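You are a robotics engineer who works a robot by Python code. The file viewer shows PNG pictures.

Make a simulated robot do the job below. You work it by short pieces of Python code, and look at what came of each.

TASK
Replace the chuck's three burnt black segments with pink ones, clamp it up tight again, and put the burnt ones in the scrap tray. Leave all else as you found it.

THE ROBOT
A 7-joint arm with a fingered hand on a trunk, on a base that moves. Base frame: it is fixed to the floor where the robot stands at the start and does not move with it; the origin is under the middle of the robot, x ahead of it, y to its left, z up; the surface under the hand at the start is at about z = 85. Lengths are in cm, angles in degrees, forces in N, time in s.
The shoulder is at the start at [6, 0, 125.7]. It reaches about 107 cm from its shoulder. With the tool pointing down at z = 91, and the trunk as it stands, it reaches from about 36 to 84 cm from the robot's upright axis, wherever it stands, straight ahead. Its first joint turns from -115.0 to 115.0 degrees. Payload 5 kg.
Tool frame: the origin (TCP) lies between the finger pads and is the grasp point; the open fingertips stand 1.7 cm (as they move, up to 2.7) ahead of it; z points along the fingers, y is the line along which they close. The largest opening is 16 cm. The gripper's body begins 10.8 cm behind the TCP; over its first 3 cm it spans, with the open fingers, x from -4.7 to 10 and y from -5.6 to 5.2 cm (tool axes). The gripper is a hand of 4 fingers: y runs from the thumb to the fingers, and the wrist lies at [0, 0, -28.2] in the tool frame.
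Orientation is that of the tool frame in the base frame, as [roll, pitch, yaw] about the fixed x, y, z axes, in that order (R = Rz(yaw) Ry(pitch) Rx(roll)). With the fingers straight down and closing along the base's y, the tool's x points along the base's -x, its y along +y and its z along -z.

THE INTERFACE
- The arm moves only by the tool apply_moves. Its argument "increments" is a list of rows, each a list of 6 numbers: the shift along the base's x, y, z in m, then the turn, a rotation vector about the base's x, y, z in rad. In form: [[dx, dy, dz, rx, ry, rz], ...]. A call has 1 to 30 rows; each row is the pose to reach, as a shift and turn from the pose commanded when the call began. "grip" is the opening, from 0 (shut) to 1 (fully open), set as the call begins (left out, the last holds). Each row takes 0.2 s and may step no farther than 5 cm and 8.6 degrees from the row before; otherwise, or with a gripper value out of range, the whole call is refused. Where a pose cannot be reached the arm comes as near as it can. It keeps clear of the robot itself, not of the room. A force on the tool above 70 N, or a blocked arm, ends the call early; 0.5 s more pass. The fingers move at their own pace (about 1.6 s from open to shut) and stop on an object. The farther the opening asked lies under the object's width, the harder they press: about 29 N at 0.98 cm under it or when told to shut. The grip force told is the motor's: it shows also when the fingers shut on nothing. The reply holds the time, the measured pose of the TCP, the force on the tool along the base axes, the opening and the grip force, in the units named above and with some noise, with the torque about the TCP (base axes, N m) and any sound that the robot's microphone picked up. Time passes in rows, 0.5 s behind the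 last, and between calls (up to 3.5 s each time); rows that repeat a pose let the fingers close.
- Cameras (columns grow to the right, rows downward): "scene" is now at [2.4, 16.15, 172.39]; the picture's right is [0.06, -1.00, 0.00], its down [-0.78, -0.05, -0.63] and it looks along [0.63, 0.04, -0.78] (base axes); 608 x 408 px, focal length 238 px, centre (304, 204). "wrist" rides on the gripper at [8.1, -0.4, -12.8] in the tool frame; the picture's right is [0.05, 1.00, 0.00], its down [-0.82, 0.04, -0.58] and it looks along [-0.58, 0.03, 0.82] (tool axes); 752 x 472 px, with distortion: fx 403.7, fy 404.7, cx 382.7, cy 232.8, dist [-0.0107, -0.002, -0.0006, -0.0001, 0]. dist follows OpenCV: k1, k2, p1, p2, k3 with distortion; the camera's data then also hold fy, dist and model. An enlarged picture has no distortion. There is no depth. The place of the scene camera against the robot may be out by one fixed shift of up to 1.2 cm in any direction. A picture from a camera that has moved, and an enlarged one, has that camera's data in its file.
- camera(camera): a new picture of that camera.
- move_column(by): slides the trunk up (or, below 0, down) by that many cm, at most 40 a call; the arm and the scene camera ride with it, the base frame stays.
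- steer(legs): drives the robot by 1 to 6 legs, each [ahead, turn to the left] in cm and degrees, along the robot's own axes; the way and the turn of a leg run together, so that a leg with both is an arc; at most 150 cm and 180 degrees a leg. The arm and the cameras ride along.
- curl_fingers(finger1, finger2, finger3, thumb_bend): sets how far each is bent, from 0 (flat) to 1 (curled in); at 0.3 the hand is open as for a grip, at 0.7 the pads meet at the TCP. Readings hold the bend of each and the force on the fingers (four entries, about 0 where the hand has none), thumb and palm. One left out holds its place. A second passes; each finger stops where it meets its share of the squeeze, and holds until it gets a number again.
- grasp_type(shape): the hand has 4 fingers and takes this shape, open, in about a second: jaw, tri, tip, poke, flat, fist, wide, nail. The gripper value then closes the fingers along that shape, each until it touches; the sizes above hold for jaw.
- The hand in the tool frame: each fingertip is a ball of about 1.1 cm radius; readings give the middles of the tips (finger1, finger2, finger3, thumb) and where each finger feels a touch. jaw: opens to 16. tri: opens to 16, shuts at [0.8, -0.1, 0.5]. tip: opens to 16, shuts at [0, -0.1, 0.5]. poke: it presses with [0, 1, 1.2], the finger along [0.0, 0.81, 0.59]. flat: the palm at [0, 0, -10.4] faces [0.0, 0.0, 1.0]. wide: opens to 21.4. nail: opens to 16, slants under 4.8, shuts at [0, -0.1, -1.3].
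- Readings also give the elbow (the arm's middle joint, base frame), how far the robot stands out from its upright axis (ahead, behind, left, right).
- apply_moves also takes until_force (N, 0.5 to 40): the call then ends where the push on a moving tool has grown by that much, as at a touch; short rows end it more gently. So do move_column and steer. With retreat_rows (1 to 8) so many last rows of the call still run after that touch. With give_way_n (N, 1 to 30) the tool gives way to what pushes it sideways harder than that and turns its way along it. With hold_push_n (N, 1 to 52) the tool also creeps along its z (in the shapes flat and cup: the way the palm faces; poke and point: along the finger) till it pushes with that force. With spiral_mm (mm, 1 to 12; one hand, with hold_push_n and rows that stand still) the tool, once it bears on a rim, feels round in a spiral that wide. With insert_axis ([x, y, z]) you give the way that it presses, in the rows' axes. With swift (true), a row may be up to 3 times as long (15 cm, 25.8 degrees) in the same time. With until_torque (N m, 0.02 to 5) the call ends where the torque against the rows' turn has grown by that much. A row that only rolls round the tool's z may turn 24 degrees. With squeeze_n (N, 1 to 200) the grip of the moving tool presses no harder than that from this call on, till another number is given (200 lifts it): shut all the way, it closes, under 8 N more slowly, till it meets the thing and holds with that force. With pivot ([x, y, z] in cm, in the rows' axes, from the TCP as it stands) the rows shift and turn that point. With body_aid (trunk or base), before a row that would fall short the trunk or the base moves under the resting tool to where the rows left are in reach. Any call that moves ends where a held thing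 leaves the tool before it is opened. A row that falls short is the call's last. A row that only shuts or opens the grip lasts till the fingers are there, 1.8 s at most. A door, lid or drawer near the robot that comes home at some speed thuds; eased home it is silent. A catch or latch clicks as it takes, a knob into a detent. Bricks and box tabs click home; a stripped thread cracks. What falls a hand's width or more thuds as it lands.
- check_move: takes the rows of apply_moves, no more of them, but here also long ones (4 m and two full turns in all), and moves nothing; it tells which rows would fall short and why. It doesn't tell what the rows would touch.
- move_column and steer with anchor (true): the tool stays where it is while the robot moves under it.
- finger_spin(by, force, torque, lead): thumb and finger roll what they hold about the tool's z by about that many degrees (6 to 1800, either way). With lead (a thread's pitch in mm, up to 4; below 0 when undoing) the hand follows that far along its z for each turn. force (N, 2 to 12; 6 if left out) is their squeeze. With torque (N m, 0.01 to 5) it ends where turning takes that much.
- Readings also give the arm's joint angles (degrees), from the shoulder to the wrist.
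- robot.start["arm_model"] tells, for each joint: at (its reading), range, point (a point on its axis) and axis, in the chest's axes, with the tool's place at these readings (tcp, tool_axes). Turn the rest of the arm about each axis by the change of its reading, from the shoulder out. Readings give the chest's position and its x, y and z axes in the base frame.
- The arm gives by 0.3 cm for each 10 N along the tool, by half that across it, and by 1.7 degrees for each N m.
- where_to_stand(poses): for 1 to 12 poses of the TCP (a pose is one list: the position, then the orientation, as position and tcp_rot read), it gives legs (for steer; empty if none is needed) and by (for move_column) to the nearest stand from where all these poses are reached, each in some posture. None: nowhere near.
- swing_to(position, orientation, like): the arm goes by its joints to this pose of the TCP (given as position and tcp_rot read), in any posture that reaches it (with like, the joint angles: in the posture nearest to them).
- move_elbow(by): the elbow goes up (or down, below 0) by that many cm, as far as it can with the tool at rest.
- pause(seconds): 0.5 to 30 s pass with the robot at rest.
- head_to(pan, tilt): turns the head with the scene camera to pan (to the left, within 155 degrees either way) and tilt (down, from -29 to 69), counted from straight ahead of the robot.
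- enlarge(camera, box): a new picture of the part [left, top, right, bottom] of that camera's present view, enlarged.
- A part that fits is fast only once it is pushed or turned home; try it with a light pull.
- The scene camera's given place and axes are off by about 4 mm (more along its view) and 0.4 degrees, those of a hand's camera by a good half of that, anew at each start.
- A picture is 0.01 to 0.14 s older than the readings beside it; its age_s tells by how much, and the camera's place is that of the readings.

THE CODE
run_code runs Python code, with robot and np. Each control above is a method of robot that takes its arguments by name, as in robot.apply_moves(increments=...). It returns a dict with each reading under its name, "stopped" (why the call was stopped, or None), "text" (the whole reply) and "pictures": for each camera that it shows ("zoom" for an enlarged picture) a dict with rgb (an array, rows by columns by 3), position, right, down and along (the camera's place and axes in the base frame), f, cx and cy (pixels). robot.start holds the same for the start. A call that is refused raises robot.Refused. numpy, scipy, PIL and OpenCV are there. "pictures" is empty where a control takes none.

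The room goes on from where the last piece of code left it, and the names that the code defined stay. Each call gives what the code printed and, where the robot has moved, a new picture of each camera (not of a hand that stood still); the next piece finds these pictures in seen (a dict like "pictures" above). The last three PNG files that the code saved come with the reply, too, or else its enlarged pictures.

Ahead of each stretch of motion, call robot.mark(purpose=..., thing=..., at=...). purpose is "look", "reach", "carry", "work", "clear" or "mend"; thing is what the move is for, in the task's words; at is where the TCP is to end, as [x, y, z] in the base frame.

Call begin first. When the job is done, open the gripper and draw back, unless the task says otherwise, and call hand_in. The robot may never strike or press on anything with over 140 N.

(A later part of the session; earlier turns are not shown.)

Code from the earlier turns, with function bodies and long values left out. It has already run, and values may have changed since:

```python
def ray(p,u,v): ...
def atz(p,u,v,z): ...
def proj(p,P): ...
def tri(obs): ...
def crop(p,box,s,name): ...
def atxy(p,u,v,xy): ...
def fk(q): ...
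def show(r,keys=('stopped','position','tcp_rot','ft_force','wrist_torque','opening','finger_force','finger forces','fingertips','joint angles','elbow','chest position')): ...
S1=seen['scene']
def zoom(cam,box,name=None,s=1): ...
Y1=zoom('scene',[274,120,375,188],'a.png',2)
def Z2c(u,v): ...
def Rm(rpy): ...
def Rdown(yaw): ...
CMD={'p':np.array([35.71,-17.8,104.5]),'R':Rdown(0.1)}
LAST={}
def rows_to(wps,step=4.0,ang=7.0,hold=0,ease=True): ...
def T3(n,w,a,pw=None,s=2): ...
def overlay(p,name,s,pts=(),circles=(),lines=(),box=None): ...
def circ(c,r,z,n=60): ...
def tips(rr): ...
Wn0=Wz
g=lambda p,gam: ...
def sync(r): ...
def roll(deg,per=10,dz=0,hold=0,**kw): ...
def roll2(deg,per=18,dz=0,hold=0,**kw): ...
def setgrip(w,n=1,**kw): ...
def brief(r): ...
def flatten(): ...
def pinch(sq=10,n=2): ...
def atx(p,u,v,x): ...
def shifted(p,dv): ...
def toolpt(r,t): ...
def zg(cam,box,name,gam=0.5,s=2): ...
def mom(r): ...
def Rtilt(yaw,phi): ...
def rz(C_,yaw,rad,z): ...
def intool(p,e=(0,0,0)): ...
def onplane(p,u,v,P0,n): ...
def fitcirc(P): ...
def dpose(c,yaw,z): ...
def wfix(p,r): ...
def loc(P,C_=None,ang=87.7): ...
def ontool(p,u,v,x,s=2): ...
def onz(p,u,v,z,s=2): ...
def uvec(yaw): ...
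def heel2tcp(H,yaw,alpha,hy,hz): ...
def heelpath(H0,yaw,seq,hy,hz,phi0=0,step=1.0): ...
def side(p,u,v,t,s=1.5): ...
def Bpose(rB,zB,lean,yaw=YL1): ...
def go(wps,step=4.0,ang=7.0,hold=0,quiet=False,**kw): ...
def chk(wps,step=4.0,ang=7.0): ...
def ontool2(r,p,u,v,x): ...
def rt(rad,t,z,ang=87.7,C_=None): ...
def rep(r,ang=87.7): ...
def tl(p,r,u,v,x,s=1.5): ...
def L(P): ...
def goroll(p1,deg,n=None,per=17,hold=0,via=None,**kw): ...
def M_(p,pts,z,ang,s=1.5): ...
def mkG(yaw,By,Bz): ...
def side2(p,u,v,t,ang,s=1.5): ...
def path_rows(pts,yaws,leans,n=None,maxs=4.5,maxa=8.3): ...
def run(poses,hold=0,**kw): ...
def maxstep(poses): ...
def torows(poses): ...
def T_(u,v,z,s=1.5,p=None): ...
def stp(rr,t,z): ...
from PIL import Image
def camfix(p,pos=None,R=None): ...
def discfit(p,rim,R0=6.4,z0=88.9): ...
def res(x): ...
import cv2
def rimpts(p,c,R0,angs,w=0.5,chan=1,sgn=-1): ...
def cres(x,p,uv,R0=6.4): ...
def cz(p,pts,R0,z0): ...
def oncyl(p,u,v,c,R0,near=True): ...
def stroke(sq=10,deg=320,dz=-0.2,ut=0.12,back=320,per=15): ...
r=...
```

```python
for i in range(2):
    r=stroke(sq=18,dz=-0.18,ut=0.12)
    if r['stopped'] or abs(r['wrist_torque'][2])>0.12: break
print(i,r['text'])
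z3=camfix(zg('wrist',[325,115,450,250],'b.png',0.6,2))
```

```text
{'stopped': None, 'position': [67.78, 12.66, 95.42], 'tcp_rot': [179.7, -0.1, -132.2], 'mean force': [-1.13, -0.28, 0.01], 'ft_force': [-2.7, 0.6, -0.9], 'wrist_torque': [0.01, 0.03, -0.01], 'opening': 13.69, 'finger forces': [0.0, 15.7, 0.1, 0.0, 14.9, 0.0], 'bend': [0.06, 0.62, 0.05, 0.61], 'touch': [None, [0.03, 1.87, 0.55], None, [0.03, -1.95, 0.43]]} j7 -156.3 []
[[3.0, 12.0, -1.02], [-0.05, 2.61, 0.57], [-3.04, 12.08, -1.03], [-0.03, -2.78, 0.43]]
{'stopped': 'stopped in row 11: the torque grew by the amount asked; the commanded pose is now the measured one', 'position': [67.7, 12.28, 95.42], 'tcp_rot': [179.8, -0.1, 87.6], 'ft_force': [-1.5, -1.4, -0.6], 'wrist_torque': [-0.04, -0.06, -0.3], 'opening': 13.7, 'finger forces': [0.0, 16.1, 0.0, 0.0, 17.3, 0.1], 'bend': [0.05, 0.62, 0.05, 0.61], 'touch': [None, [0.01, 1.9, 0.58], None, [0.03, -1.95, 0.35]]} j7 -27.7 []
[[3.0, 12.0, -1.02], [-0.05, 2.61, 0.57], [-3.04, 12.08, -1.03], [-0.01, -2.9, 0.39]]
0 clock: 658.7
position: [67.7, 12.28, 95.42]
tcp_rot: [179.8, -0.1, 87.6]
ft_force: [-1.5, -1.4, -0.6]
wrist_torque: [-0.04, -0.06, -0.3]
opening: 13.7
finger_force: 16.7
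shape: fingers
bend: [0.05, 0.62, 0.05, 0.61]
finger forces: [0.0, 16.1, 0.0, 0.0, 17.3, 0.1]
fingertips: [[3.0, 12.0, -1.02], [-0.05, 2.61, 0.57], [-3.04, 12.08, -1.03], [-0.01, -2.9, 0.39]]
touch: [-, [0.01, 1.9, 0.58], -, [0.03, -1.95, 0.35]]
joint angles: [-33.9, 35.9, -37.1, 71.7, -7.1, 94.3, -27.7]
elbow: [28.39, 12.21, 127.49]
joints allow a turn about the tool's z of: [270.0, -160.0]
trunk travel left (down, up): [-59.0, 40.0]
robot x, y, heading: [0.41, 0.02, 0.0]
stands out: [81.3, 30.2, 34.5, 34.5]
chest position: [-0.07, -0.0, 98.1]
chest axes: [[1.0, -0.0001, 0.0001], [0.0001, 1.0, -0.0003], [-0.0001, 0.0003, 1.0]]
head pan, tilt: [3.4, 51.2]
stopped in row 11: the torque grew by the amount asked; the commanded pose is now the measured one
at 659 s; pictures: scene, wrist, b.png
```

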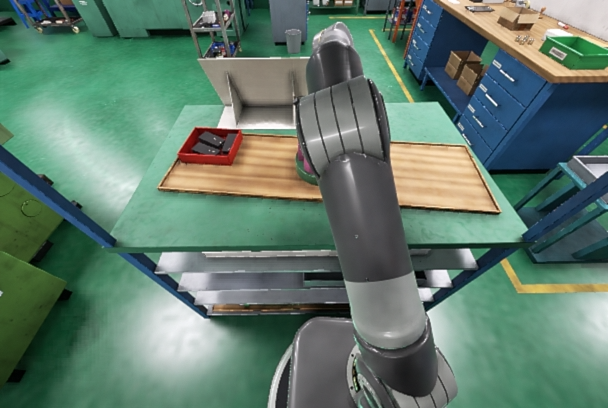

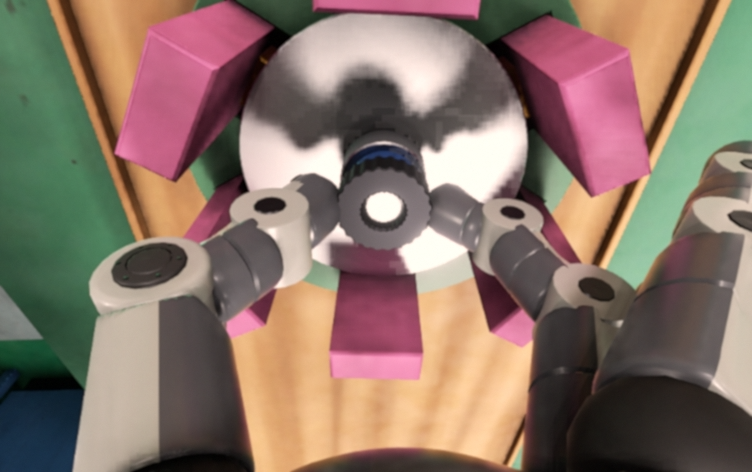

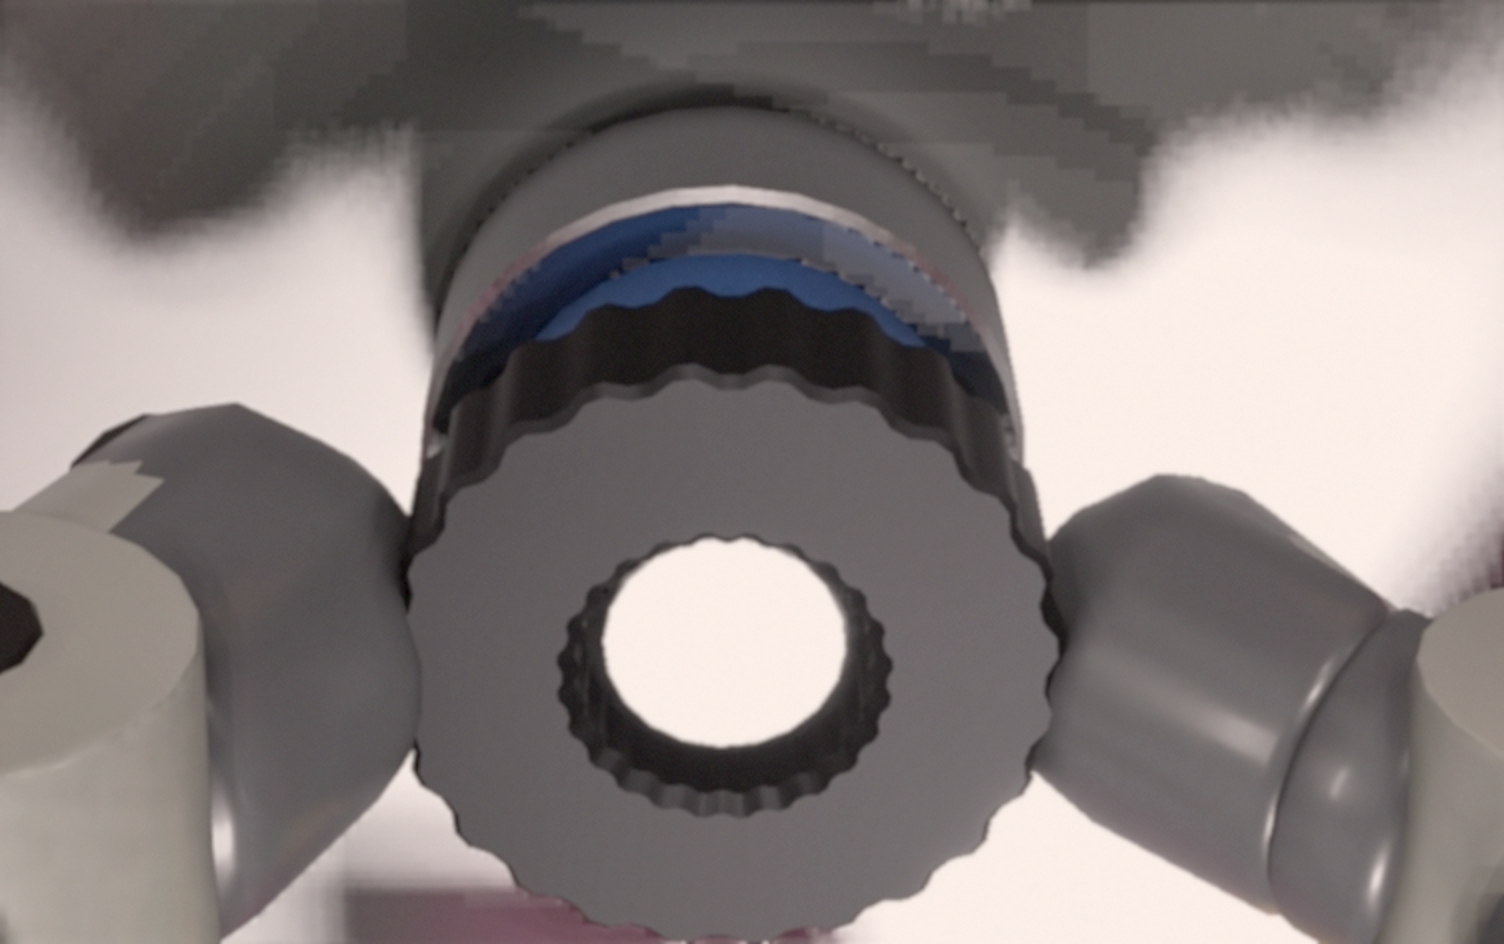

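```python
zT0=z3
rows=[[0,0,0,0,0,float(np.radians(-a))] for a in (1,2,2)]
r=robot.apply_moves(increments=rows,squeeze_n=30);LAST['r']=r;brief(r);print(r['fingertips'],r['finger_force'])
if min(r['fingertips'][0][1],r['fingertips'][2][1])<=10.85: r=flatten();brief(r);print(r['fingertips'])
t0=r['wrist_torque'][2]
r=roll(-30,per=2.0,until_torque=max(0.15,0.6-t0));brief(r);print(r['fingertips'],r['text'].split('\n')[-3:]);sync(r)
z3=camfix(zg('wrist',[325,115,450,250],'b.png',0.6,2))
```

```text
{'stopped': None, 'position': [67.7, 12.28, 95.42], 'tcp_rot': [179.7, 0.0, 85.8], 'ft_force': [-1.4, -1.9, -0.7], 'wrist_torque': [0.02, -0.05, -0.12], 'opening': 14.45, 'finger forces': [0.1, 16.1, 0.1, 0.0, 17.3, 0.0], 'bend': [0.0, 0.62, 0.01, 0.61], 'touch': [None, [-0.01, 1.85, 0.51], None, [0.01, -1.82, 0.38]]} j7 -25.9 []
[[3.02, 12.63, -1.63], [-0.05, 2.61, 0.57], [-3.07, 12.44, -1.42], [-0.01, -2.9, 0.39]] 16.7
{'stopped': None, 'position': [67.74, 12.49, 95.56], 'tcp_rot': [179.8, -0.4, 56.5], 'ft_force': [-1.1, 0.6, -0.1], 'wrist_torque': [0.0, -0.05, 0.32], 'opening': 14.45, 'finger forces': [0.0, 15.9, 0.1, 0.0, 17.6, 0.0], 'bend': [0.0, 0.63, 0.01, 0.61], 'touch': [None, [-0.04, 1.8, 0.62], None, [0.05, -1.9, 0.4]]} j7 -0.5 []
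[[3.02, 12.63, -1.63], [-0.05, 2.61, 0.57], [-3.07, 12.44, -1.42], [-0.01, -2.9, 0.39]] ['chest position: [-0.07, -0.01, 98.12]', 'chest axes: [[1.0, 0.0001, 0.0], [-0.0001, 1.0, -0.0002], [0.0, 0.0002, 1.0]]', 'head pan, tilt: [3.4, 51.2]']
at 664 s; pictures: scene, wrist, b.png
```

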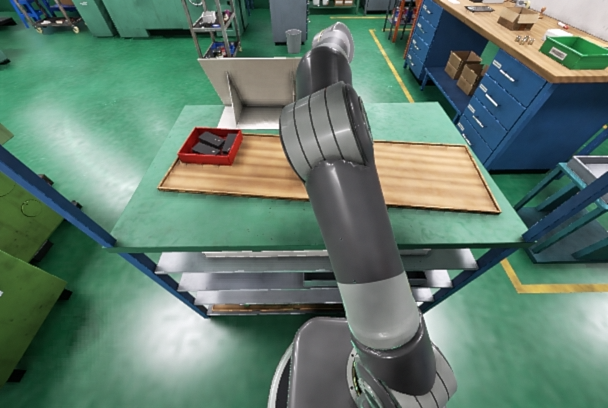

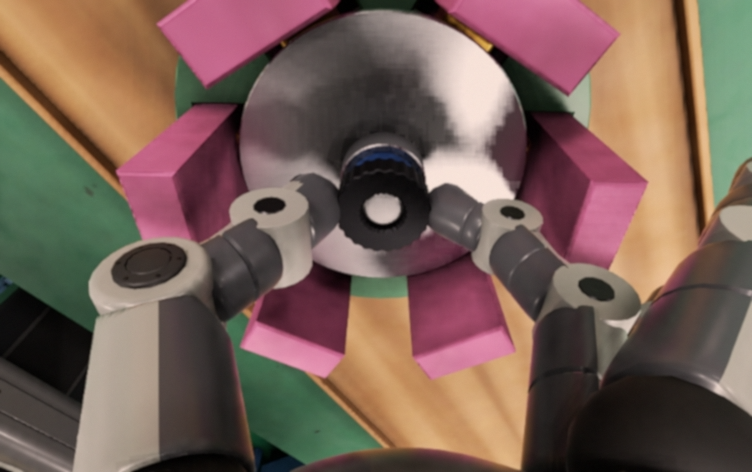

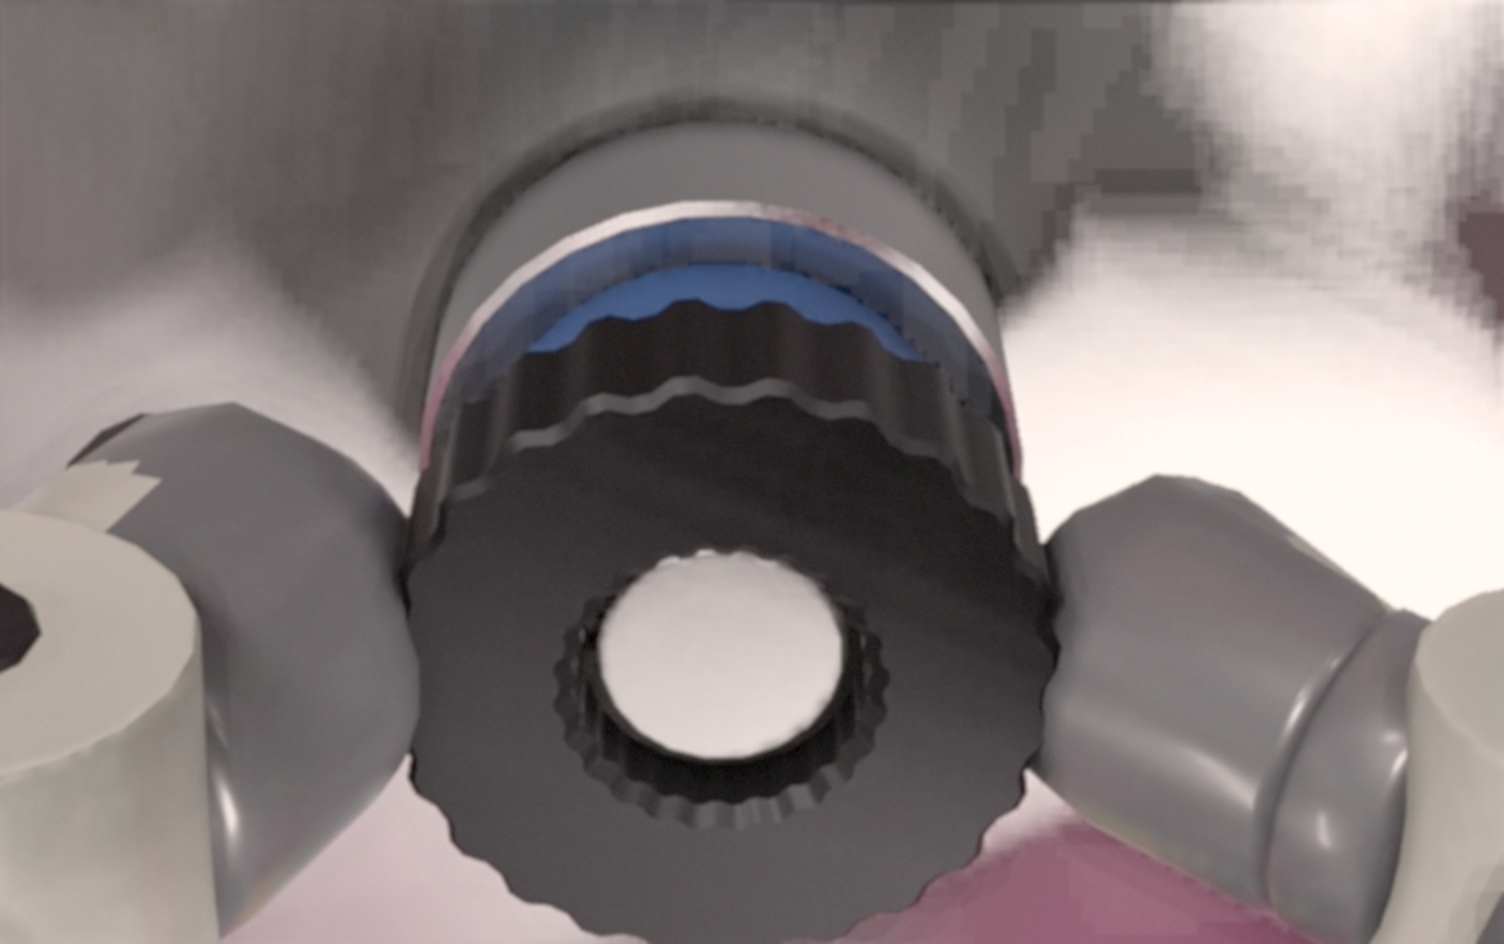

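```python
zT1=z3
r=setgrip(0,n=3,squeeze_n=200);brief(r);print(r['fingertips'],r['finger_force'])
if min(r['fingertips'][0][1],r['fingertips'][2][1])<=11.2: r=flatten();brief(r);print(r['fingertips'])
zT2=camfix(zg('wrist',[325,115,450,250],'a.png',0.6,1.5))
t0=r['wrist_torque'][2]
r=roll(-22.5,per=2.0,hold=1,until_torque=max(0.15,0.8-t0));brief(r);print(r['fingertips'],r['text'].split('\n')[-1:]);sync(r)
z3=camfix(zg('wrist',[325,115,450,250],'b.png',0.6,1.5))
```

```text
{'stopped': None, 'position': [67.74, 12.44, 95.53], 'tcp_rot': [179.7, -0.3, 56.3], 'mean force': [-0.49, 0.53, 0.22], 'ft_force': [0.2, -1.1, 2.7], 'wrist_torque': [0.04, 0.0, 0.16], 'opening': 3.23, 'finger forces': [0.1, 26.3, 0.1, 0.0, 27.0, 0.0], 'bend': [0.23, 0.63, 0.21, 0.61], 'touch': [None, [-0.06, 1.81, 0.6], None, [-0.02, -2.03, 0.41]]} j7 -0.2 []
[[3.0, 9.9, 0.36], [0.02, 2.46, 0.62], [-2.99, 10.09, 0.22], [-0.01, -2.9, 0.39]] 28.4
{'stopped': None, 'position': [67.74, 12.44, 95.53], 'tcp_rot': [179.7, -0.3, 56.3], 'mean force': [-0.18, 0.0, 2.19], 'ft_force': [0.2, 0.0, 2.1], 'wrist_torque': [0.02, -0.01, 0.16], 'opening': 14.42, 'finger forces': [0.0, 26.7, 0.0, 0.0, 26.8, 0.0], 'bend': [0.0, 0.63, 0.01, 0.61], 'touch': [None, [-0.03, 1.88, 0.61], None, [0.01, -2.03, 0.42]]} j7 -0.2 []
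[[2.97, 12.63, -1.56], [0.02, 2.46, 0.62], [-2.98, 12.51, -1.64], [-0.01, -2.9, 0.39]]
{'stopped': None, 'position': [67.66, 12.26, 95.43], 'tcp_rot': [179.9, -0.4, 34.4], 'ft_force': [-2.7, -1.5, 3.0], 'wrist_torque': [-0.06, -0.04, 0.45], 'opening': 14.49, 'finger forces': [0.1, 28.2, 0.0, 0.0, 29.8, 0.0], 'bend': [0.0, 0.63, 0.0, 0.61], 'touch': [None, [-0.01, 1.78, 0.55], None, [0.01, -2.0, 0.35]]} j7 19.0 []
[[3.02, 12.71, -1.66], [0.02, 2.46, 0.62], [-2.98, 12.51, -1.64], [-0.01, -2.9, 0.39]] ['head pan, tilt: [3.4, 51.2]']
at 670 s; pictures: scene, wrist, a.png, b.png
```

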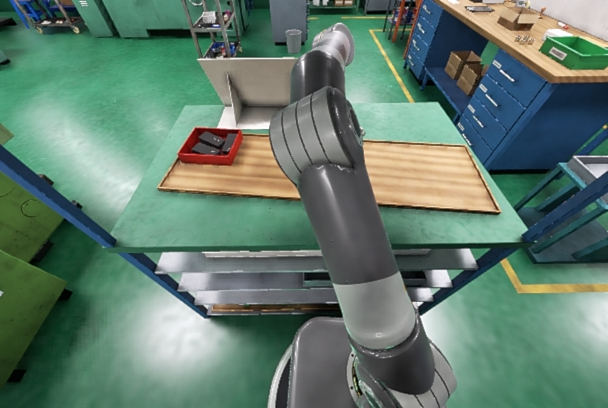

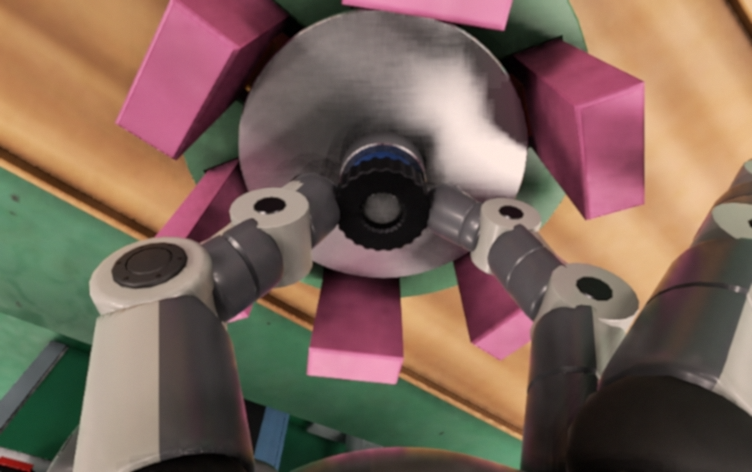

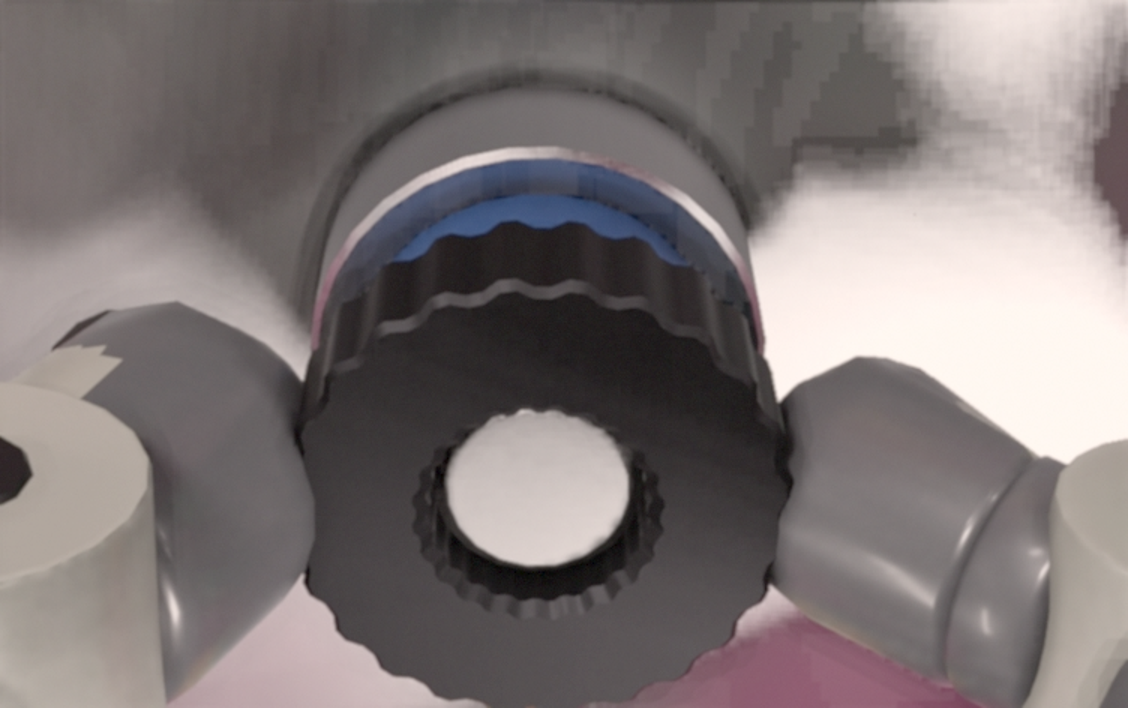

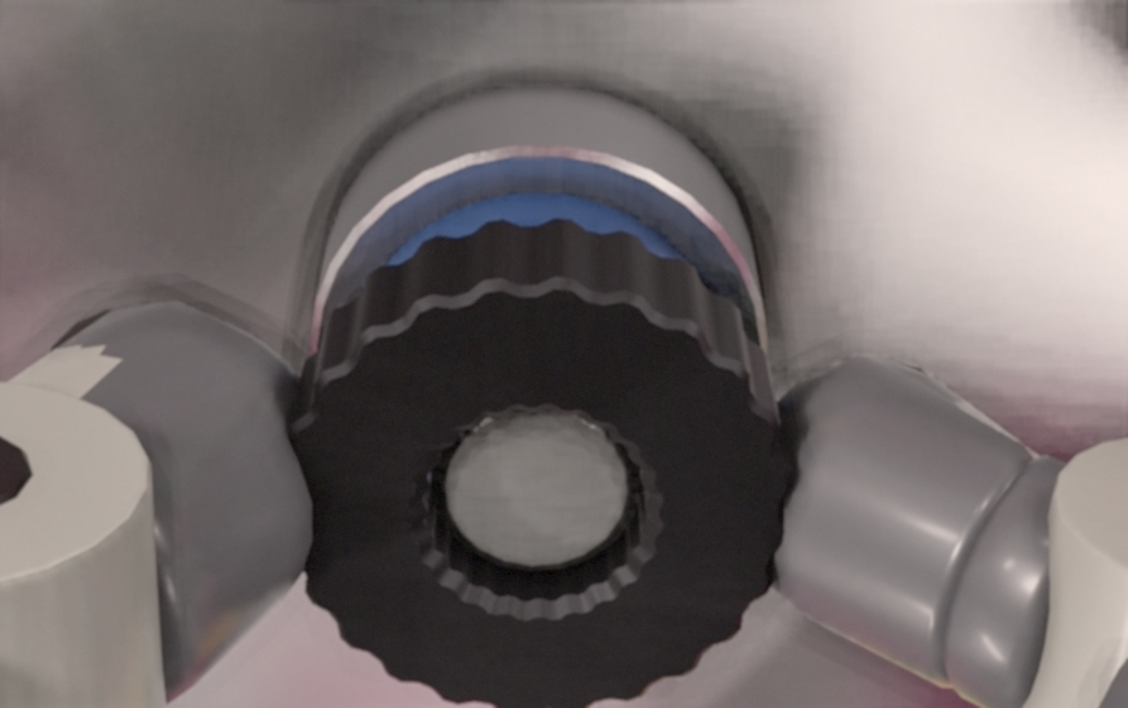

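```python
zT3=z3
r=roll(-6,per=2.0,until_torque=0.4);brief(r);print(r['fingertips'],r['text'].split('\n')[-1:]);sync(r)
z3=camfix(zg('wrist',[325,115,450,250],'b.png',0.6,1.5))
```

```text
{'stopped': None, 'position': [67.8, 12.39, 95.43], 'tcp_rot': [179.7, -0.5, 28.3], 'ft_force': [0.2, -0.3, 1.5], 'wrist_torque': [-0.03, -0.06, 0.37], 'opening': 14.5, 'finger forces': [0.1, 29.2, 0.0, 0.1, 29.0, 0.0], 'bend': [0.0, 0.63, 0.0, 0.61], 'touch': [None, [-0.02, 1.75, 0.6], None, [-0.05, -1.94, 0.36]]} j7 24.6 []
[[3.02, 12.71, -1.66], [0.02, 2.46, 0.62], [-2.98, 12.51, -1.64], [-0.01, -2.9, 0.39]] ['head pan, tilt: [3.4, 51.2]']
at 671 s; pictures: scene, wrist, b.png
```

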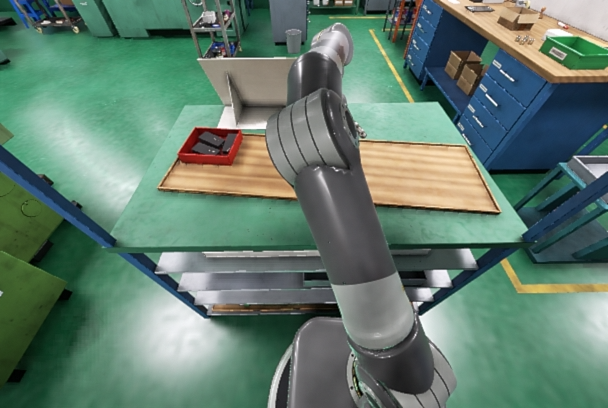

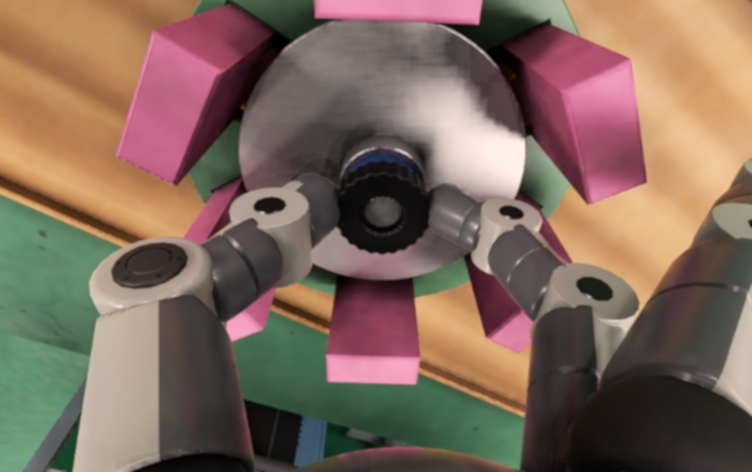

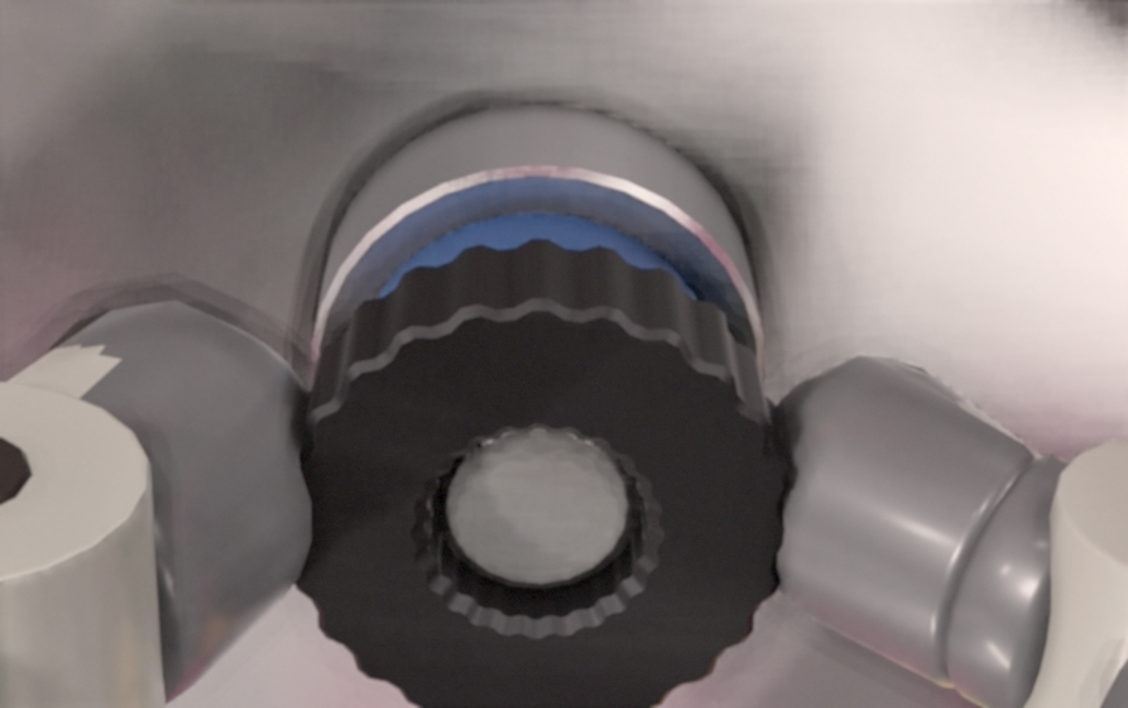

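```python
hub=np.array([[313,350],[325,295],[375,228],[450,184],[540,166],[630,180],[705,222],[750,290],[763,345]])/1.5
nut=np.array([[310,410],[350,368],[408,327],[470,306],[539,298],[608,308],[672,332],[730,372],[765,415],[775,590],[752,625],[715,672],[665,698],[403,690],[362,668],[322,620],[300,580]])/1.5
ch=cz(z3,hub,1.84,93.2);cn=cz(z3,nut,1.835,95.4);print(ch,cn)
for c in (ch,cn):
    print('hub base',oncyl(z3,540/1.5,104/1.5,c,1.84),'hub top',oncyl(z3,540/1.5,166/1.5,c,1.84),'sl base',oncyl(z3,540/1.5,212/1.5,c,1.45),
      'nut bot',oncyl(z3,539/1.5,239/1.5,c,1.835),'nut top',oncyl(z3,539/1.5,298/1.5,c,1.835),'stud',oncyl(z3,537/1.5,585/1.5,c,0.66,False))
names=[(k,np.round(v['position'],1),round(float(v['f']))) for k,v in list(globals().items()) if isinstance(v,dict) and 'rgb' in v and 'position' in v]
for n_ in names: print(n_)
import os,glob
print(sorted(glob.glob('*.png'),key=os.path.getmtime))
```

```text
[67.65 12.2  93.07] [67.62 12.21 95.29]
hub base 91.83292887711168 hub top 93.10098330060742 sl base 93.07019494397987 nut bot 94.39877786454522 nut top 95.33622035308859 stud 95.09693900211812
hub base 91.77947959409056 hub top 93.05196874591982 sl base 93.02378857843333 nut bot 94.35447213609919 nut top 95.29509392771982 stud 95.06535580416882
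('z1', array([ 61.2,  -1.9, 106.2]), 678)
('z2', array([ 61.6,  -2. , 104.8]), 716)
('z3', array([ 74.6,  16.6, 108.3]), 1413)
('W0', array([ 27.4, -18.2, 117.2]), 404)
('Z1', array([  2.4,  16.2, 172.4]), 1384)
('Z2', array([  2.4,  16.2, 172.4]), 1292)
('Z3', array([  2.4,  16.2, 172.4]), 481)
('Z4', array([  2.4,  16.2, 172.4]), 2769)
('za', array([ 63.3,  20.6, 108.4]), 2542)
('ZA', array([  2.4,  16.2, 172.4]), 388)
('zb', array([ 63.1,  20.2, 113.2]), 1180)
('ZB', array([  2.4,  16.2, 172.4]), 485)
('zc', array([ 63.4,  20.4, 109.8]), 2542)
('ZC', array([  2.4,  16.2, 172.4]), 1211)
('zt', array([  2.4,  16.2, 144.6]), 1795)
('S1', array([  2.4,  16.2, 144.7]), 238)
('Y1', array([  2.4,  16.2, 144.7]), 1425)
('Y2', array([  2.4,  16.2, 144.7]), 1425)
('W1', array([ 54.1,  11.3, 114.3]), 404)
('W1z', array([ 54.1,  11.3, 114.3]), 907)
('Y3', array([  2.4,  16.1, 144.7]), 1425)
('Wz', array([ 60. ,  20.9, 104.5]), 840)
('Y', array([  2.4,  16.2, 144.7]), 1425)
('Wn0', array([ 59.2,  12.3, 108.4]), 841)
('Yn0', array([  2.4,  16.2, 144.7]), 1425)
('Wn1', array([ 73. ,   7.1, 108.6]), 841)
('Wa', array([ 73. ,   7.1, 108.6]), 1589)
('Wb', array([ 73. ,   7.1, 108.6]), 1038)
('Wc', array([ 73. ,   7.1, 108.6]), 1036)
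('Wn2', array([ 73. ,   7.1, 108.6]), 841)
('q', array([ 59.9,  24.1, 109. ]), 1120)
('Wn3', array([ 75.5,  14.3, 108.6]), 841)
('Wn4', array([ 59.5,  11.3, 108.7]), 841)
('Y4', array([  2.4,  16.2, 144.7]), 1425)
('Wn5', array([ 62.4,   6.4, 109. ]), 1362)
('Y5', array([  2.4,  16.2, 144.7]), 2062)
('Wn6', array([ 62.6,   6.5, 109.3]), 1362)
('Y6', array([  2.5,  16.2, 144.6]), 2062)
('Wn7', array([ 62.5,   6.5, 109.3]), 1362)
('Y7', array([  2.4,  16.2, 144.6]), 2062)
('Wn8', array([ 60.5,   8.6, 109.6]), 1362)
('Y8', array([  2.4,  16.2, 144.6]), 2062)
('Wn9', array([ 60.6,   8.7, 113. ]), 866)
('Y9', array([  2.4,  16.2, 144.6]), 1864)
('Wnut', array([ 50.3, -10.8, 100.6]), 953)
('Ya', array([  2.4,  16.1, 144.6]), 1444)
('Wh0', array([ 59.3,  12.8, 106.5]), 840)
('Wh1', array([ 59.3,  12.8, 106.5]), 840)
('Yh1', array([  2.4,  16.2, 144.6]), 1425)
('Wh2', array([ 59.3,  12.7, 111.2]), 664)
('Yh2', array([  2.4,  16.2, 144.6]), 1425)
('Wsl', array([ 50.3, -10.4, 101.8]), 866)
('Ys', array([  2.4,  16.2, 144.6]), 1762)
('Wd1', array([ 61. ,  17.7, 104.6]), 404)
('Wt1', array([ 61.1,  18. , 105.7]), 1457)
('Wt2', array([ 61.1,  18. , 105.7]), 1456)
('Yt', array([  2.4,  16.2, 144.6]), 3589)
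('Wd2', array([ 63. ,  20.4, 105.3]), 720)
('W', array([ 59.5,  11.3, 108.7]), 841)
('Wd3', array([ 63.1,  20.3, 106.1]), 720)
('Wd4', array([ 63. ,  20.4, 114. ]), 720)
('Wd5', array([ 61.4,  -2. , 104.6]), 720)
('Yc', array([  2.5,  16.1, 144.6]), 1425)
('Wd6', array([ 61.8,  -1.9, 102.6]), 720)
('Wd7', array([ 61.6,  -2. , 102.5]), 720)
('Wc0', array([ 58.1,  18.4, 113.7]), 404)
('Wc1', array([ 58.1,  18.4, 113.7]), 906)
('Wc2', array([ 58.1,  18.4, 113.7]), 2119)
('Yc2', array([  2.4,  16.2, 144.6]), 2407)
('qt', array([  8.1,  -0.5, -12.8]), 404)
('Ws1', array([ 59.8,  20.4, 106.2]), 840)
('Ws2', array([ 59.9,  20.5, 107.5]), 1361)
('Ws3', array([ 59.9,  24.2, 109. ]), 1120)
('pw', array([ 62.8,   6.2, 110.8]), 404)
('ps', array([  2.4,  16.2, 144.6]), 238)
('pz', array([ 78.5,  15. , 106.9]), 1894)
('zts', array([  2.6,  15.8, 144.8]), 1605)
('d', array([ 61.6,  -2. , 102.5]), 720)
('pz2', array([ 60.1,  22. , 103.7]), 1165)
('p2', array([  2.5,  15.7, 144.8]), 3800)
('p3', array([  2.5,  15.7, 144.8]), 3800)
('p1', array([ 60. ,  22.4, 107.5]), 2411)
('pd', array([ 63. ,  31.9, 102. ]), 1318)
('zs', array([ 67.9,   4.6, 109.4]), 1192)
('dc', array([ 61.5,  -2. , 102.6]), 720)
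('sz', array([  2.5,  16.2, 144.8]), 1077)
('zc_', array([ 63.1,  20.2, 113.2]), 1189)
('pw0', array([ 63.6,  20.4, 105.3]), 404)
('zsf', array([ 63.5,  20.4, 113.3]), 2352)
('zd', array([ 63.5,  20.4, 113.3]), 839)
('z3a', array([ 60. ,  10.5, 109.2]), 1413)
('zT0', array([ 67.6,  20.4, 108.2]), 1413)
('zT1', array([ 71.8,  19.4, 108.4]), 1413)
('zT2', array([ 71.8,  19.4, 108.4]), 1413)
('zT3', array([ 74. ,  17.1, 108.3]), 1413)
['a20.png', 'a15.png', 'd.png', 'z.png', 's.png', 'c.png', 'w0.png', 'w.png', 'a.png', 'b.png']
at 671 s; pictures: none, as the robot has not moved
```

```python
print({k:v for k,v in Wn0.items() if k!='rgb'})
im=Image.fromarray(g(Wn0,0.6))
c0=(Wn0['cx'],Wn0['cy'])
k=z3['f']/Wn0['f']
# resample the old picture into the present zoom's intrinsics
M=np.array([[k*1.5,0,1.5*(z3['cx']-k*Wn0['cx'])],[0,k*1.5,1.5*(z3['cy']-k*Wn0['cy'])]])
old=cv2.warpAffine(np.array(im),M,(1128,708),flags=cv2.INTER_CUBIC)
Image.fromarray(old).save('a.png')
Image.fromarray(g(Y1,0.8)).resize((1216,816),Image.BICUBIC).save('c.png')
```

```text
{'position': array([ 59.18,  12.29, 108.39]), 'right': array([-0.05,  1.  ,  0.  ]), 'down': array([0.82, 0.04, 0.58]), 'along': array([ 0.58,  0.03, -0.82]), 'f': 840.7, 'cx': 381.6, 'cy': 276.9, 'age_s': 0.026}
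at 671 s; pictures: a.png, c.png
```

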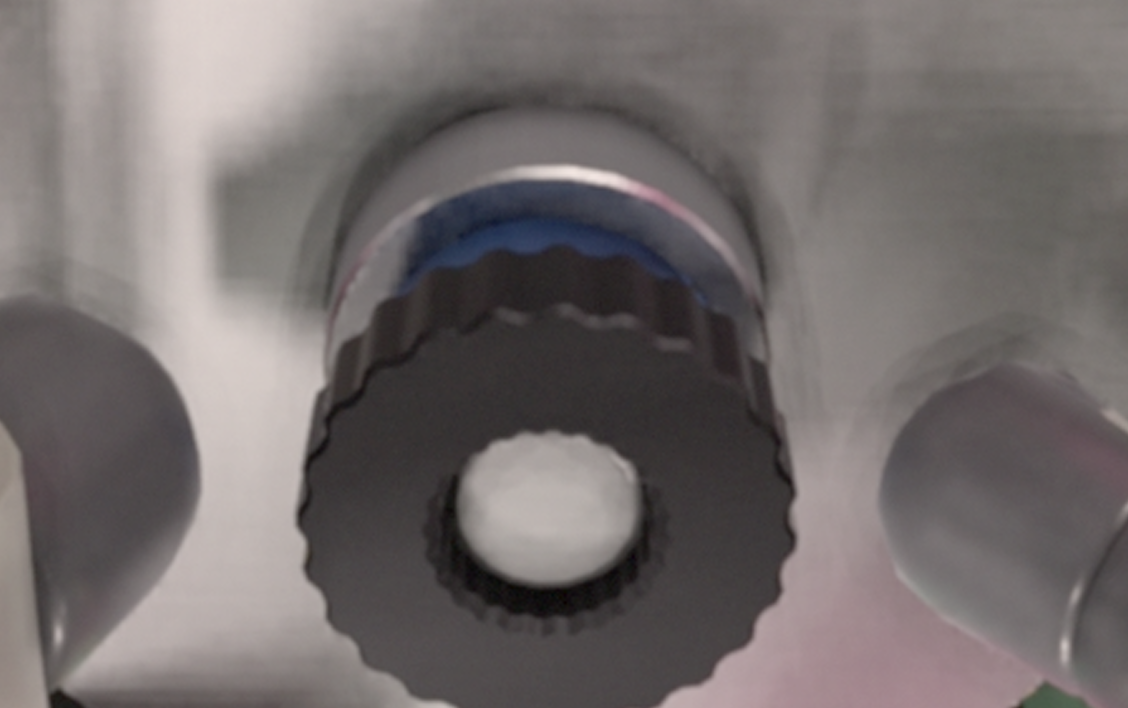

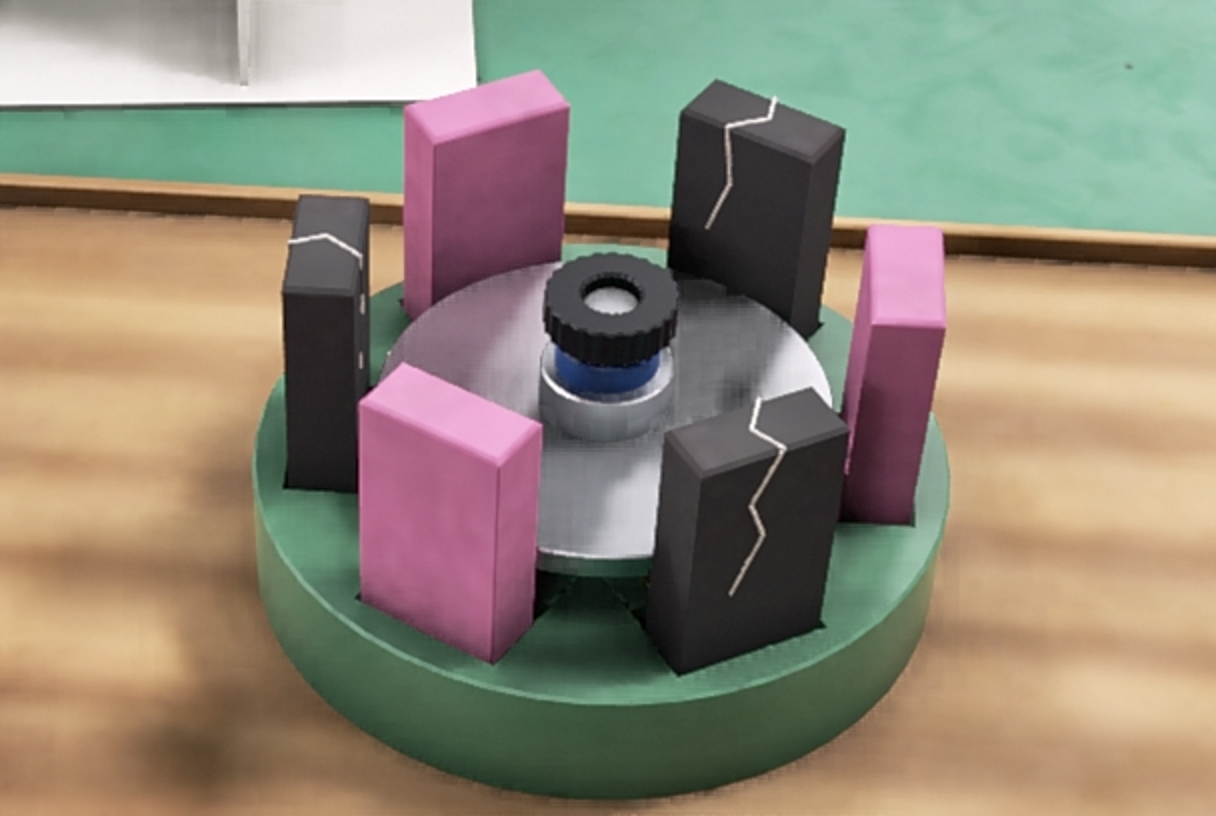

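```python
robot.mark(purpose='clear',thing='nut',at=[54,-13,101])
r=setgrip(5.6,n=3)
if max(r['finger forces'])>1: r=robot.pause(seconds=0.6)
brief(r);print(r['fingertips'])
assert max(r['finger forces'])<1
zE0=camfix(zg('wrist',[325,115,450,250],'a.png',0.6,1.0))
sync(r);CMD['R']=Rdown(-151.7)
p0=CMD['p'].copy()
r=go([(p0+[0,0,5.2],None,2.0)],quiet=True);brief(r)
pE=camfix(robot.camera(camera='wrist')['pictures']['wrist'])
Image.fromarray(g(pE,0.8)).resize((1504,944),Image.BICUBIC).save('w.png')
p0=CMD['p'].copy()
poses=path_rows([p0,(63.5,3.5,101.3),(54,-13,101)],[-151.7,-145,-130],[0,0,0],maxs=4.0,maxa=7)
c=robot.check_move(increments=torows(poses));print(c['text'][:200])
r=run(poses,hold=1,grip=1.0);brief(r)
YE=zg('scene',[276,116,376,184],'s.png',0.8,2)
```

```text
{'stopped': None, 'position': [67.79, 12.4, 95.41], 'tcp_rot': [179.7, -0.4, 27.7], 'mean force': [-0.01, -0.06, 0.35], 'ft_force': [0.5, 0.1, -0.3], 'wrist_torque': [0.0, 0.0, 0.0], 'opening': 5.55, 'finger forces': [0.0, 0.0, 0.0, 0.0, 0.0, 0.0], 'bend': [0.0, 0.56, 0.02, 0.56]} j7 25.1 []
[[2.95, 12.52, -1.48], [-0.04, 3.83, 0.62], [-2.91, 12.5, -1.47], [-0.04, -4.03, 0.34]]
{'stopped': None, 'position': [67.85, 12.51, 100.57], 'tcp_rot': [179.6, -0.4, 27.7], 'ft_force': [-0.2, 0.7, -0.1], 'wrist_torque': [0.02, -0.01, -0.01], 'opening': 5.55, 'finger forces': [0.1, 0.1, 0.0, 0.0, 0.0, 0.1], 'bend': [0.0, 0.56, 0.02, 0.56]} j7 23.1 []
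every row is in reach
fingertips at the last pose, as now bent (base frame): [[65.3, -18.9, 102.5], [56.9, -15.5, 100.3], [61.4, -23.4, 102.4], [50.9, -10.4, 100.5]]
{'stopped': None, 'position': [53.74, -12.88, 101.0], 'tcp_rot': [179.9, -0.5, 49.3], 'ft_force': [0.1, -0.7, 0.4], 'wrist_torque': [0.02, -0.02, -0.02], 'opening': 15.89, 'finger forces': [0.0, 0.1, 0.0, 0.0, 0.1, 0.0], 'bend': [0.0, 0.3, 0.02, 0.31]} j7 -12.7 []
at 676 s; pictures: scene, wrist, a.png, w.png, s.png
```

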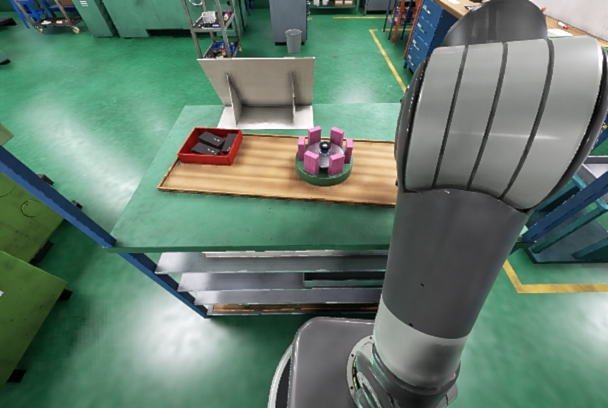

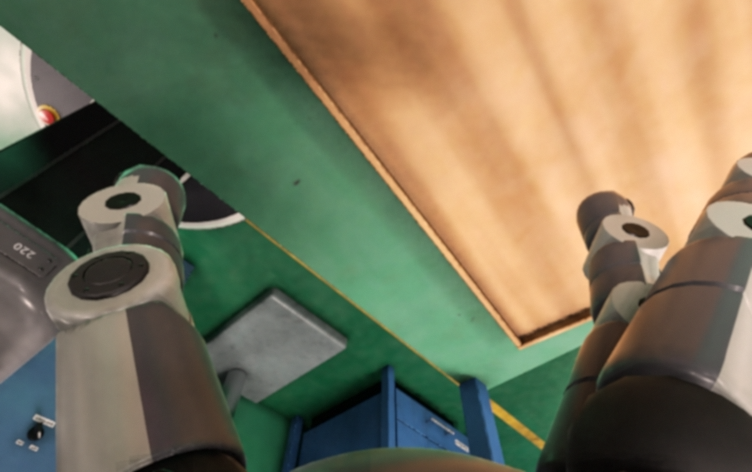

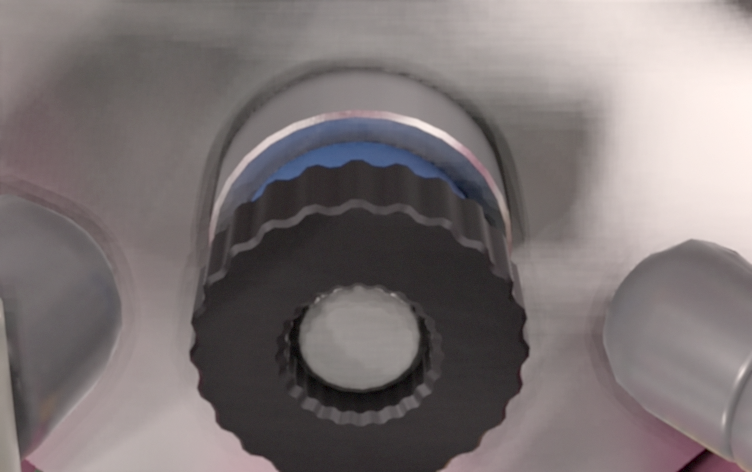

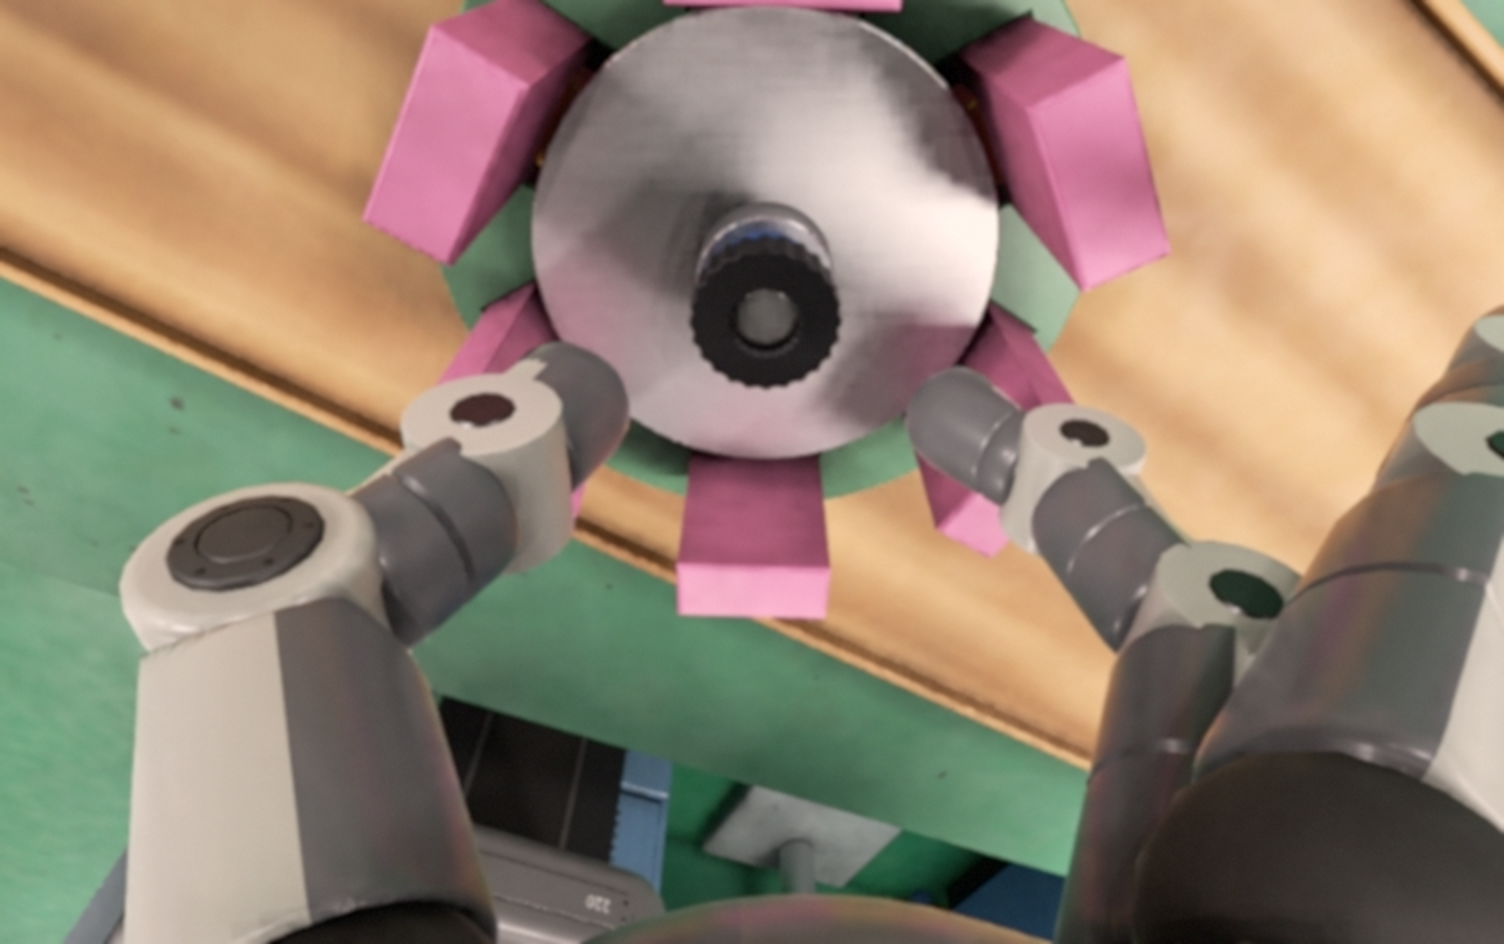

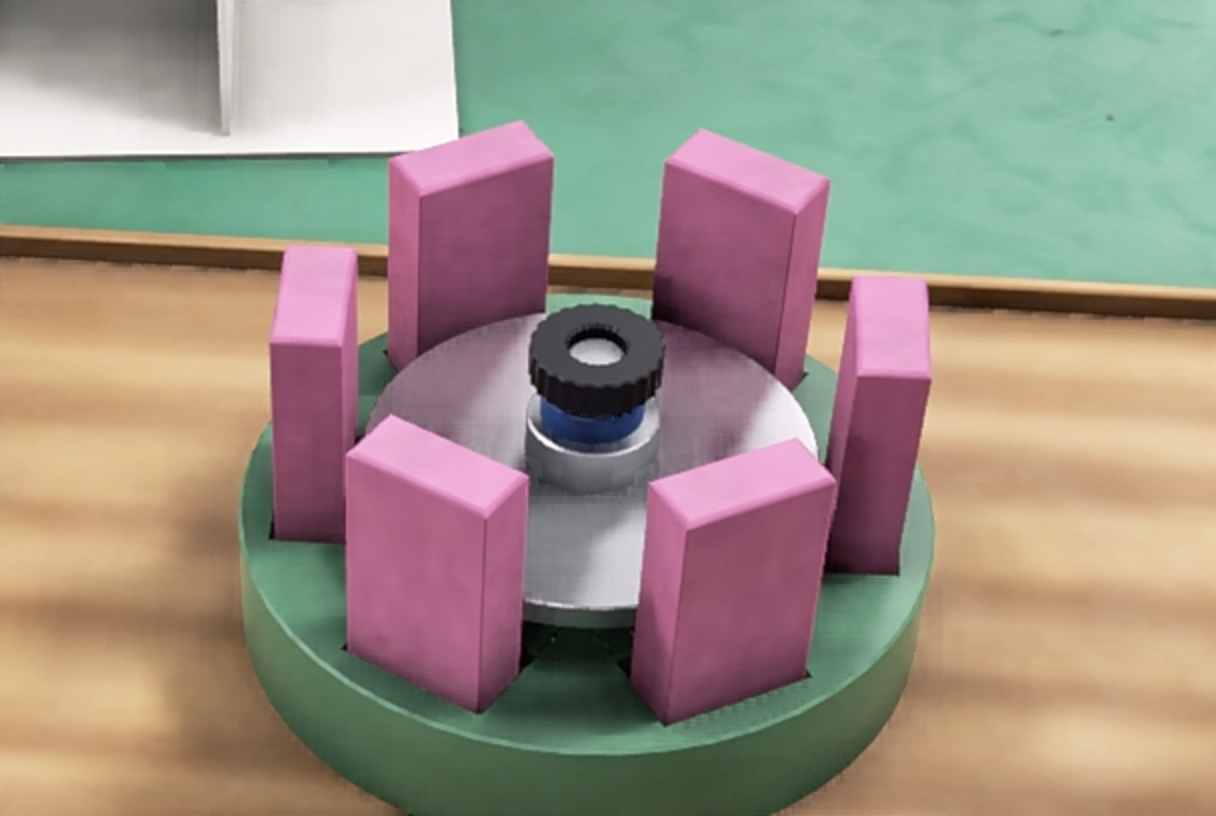

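```python
T=zg('scene',[165,115,255,175],'a.png',0.8,1.6)
now=robot.camera(camera='scene')['pictures']['scene']
both=np.vstack([S1['rgb'][40:260,100:520],now['rgb'][40:260,100:520]])
Image.fromarray(both).resize((1260,1320),Image.BICUBIC).save('b.png')
```

```text
at 676 s; pictures: a.png, b.png
```

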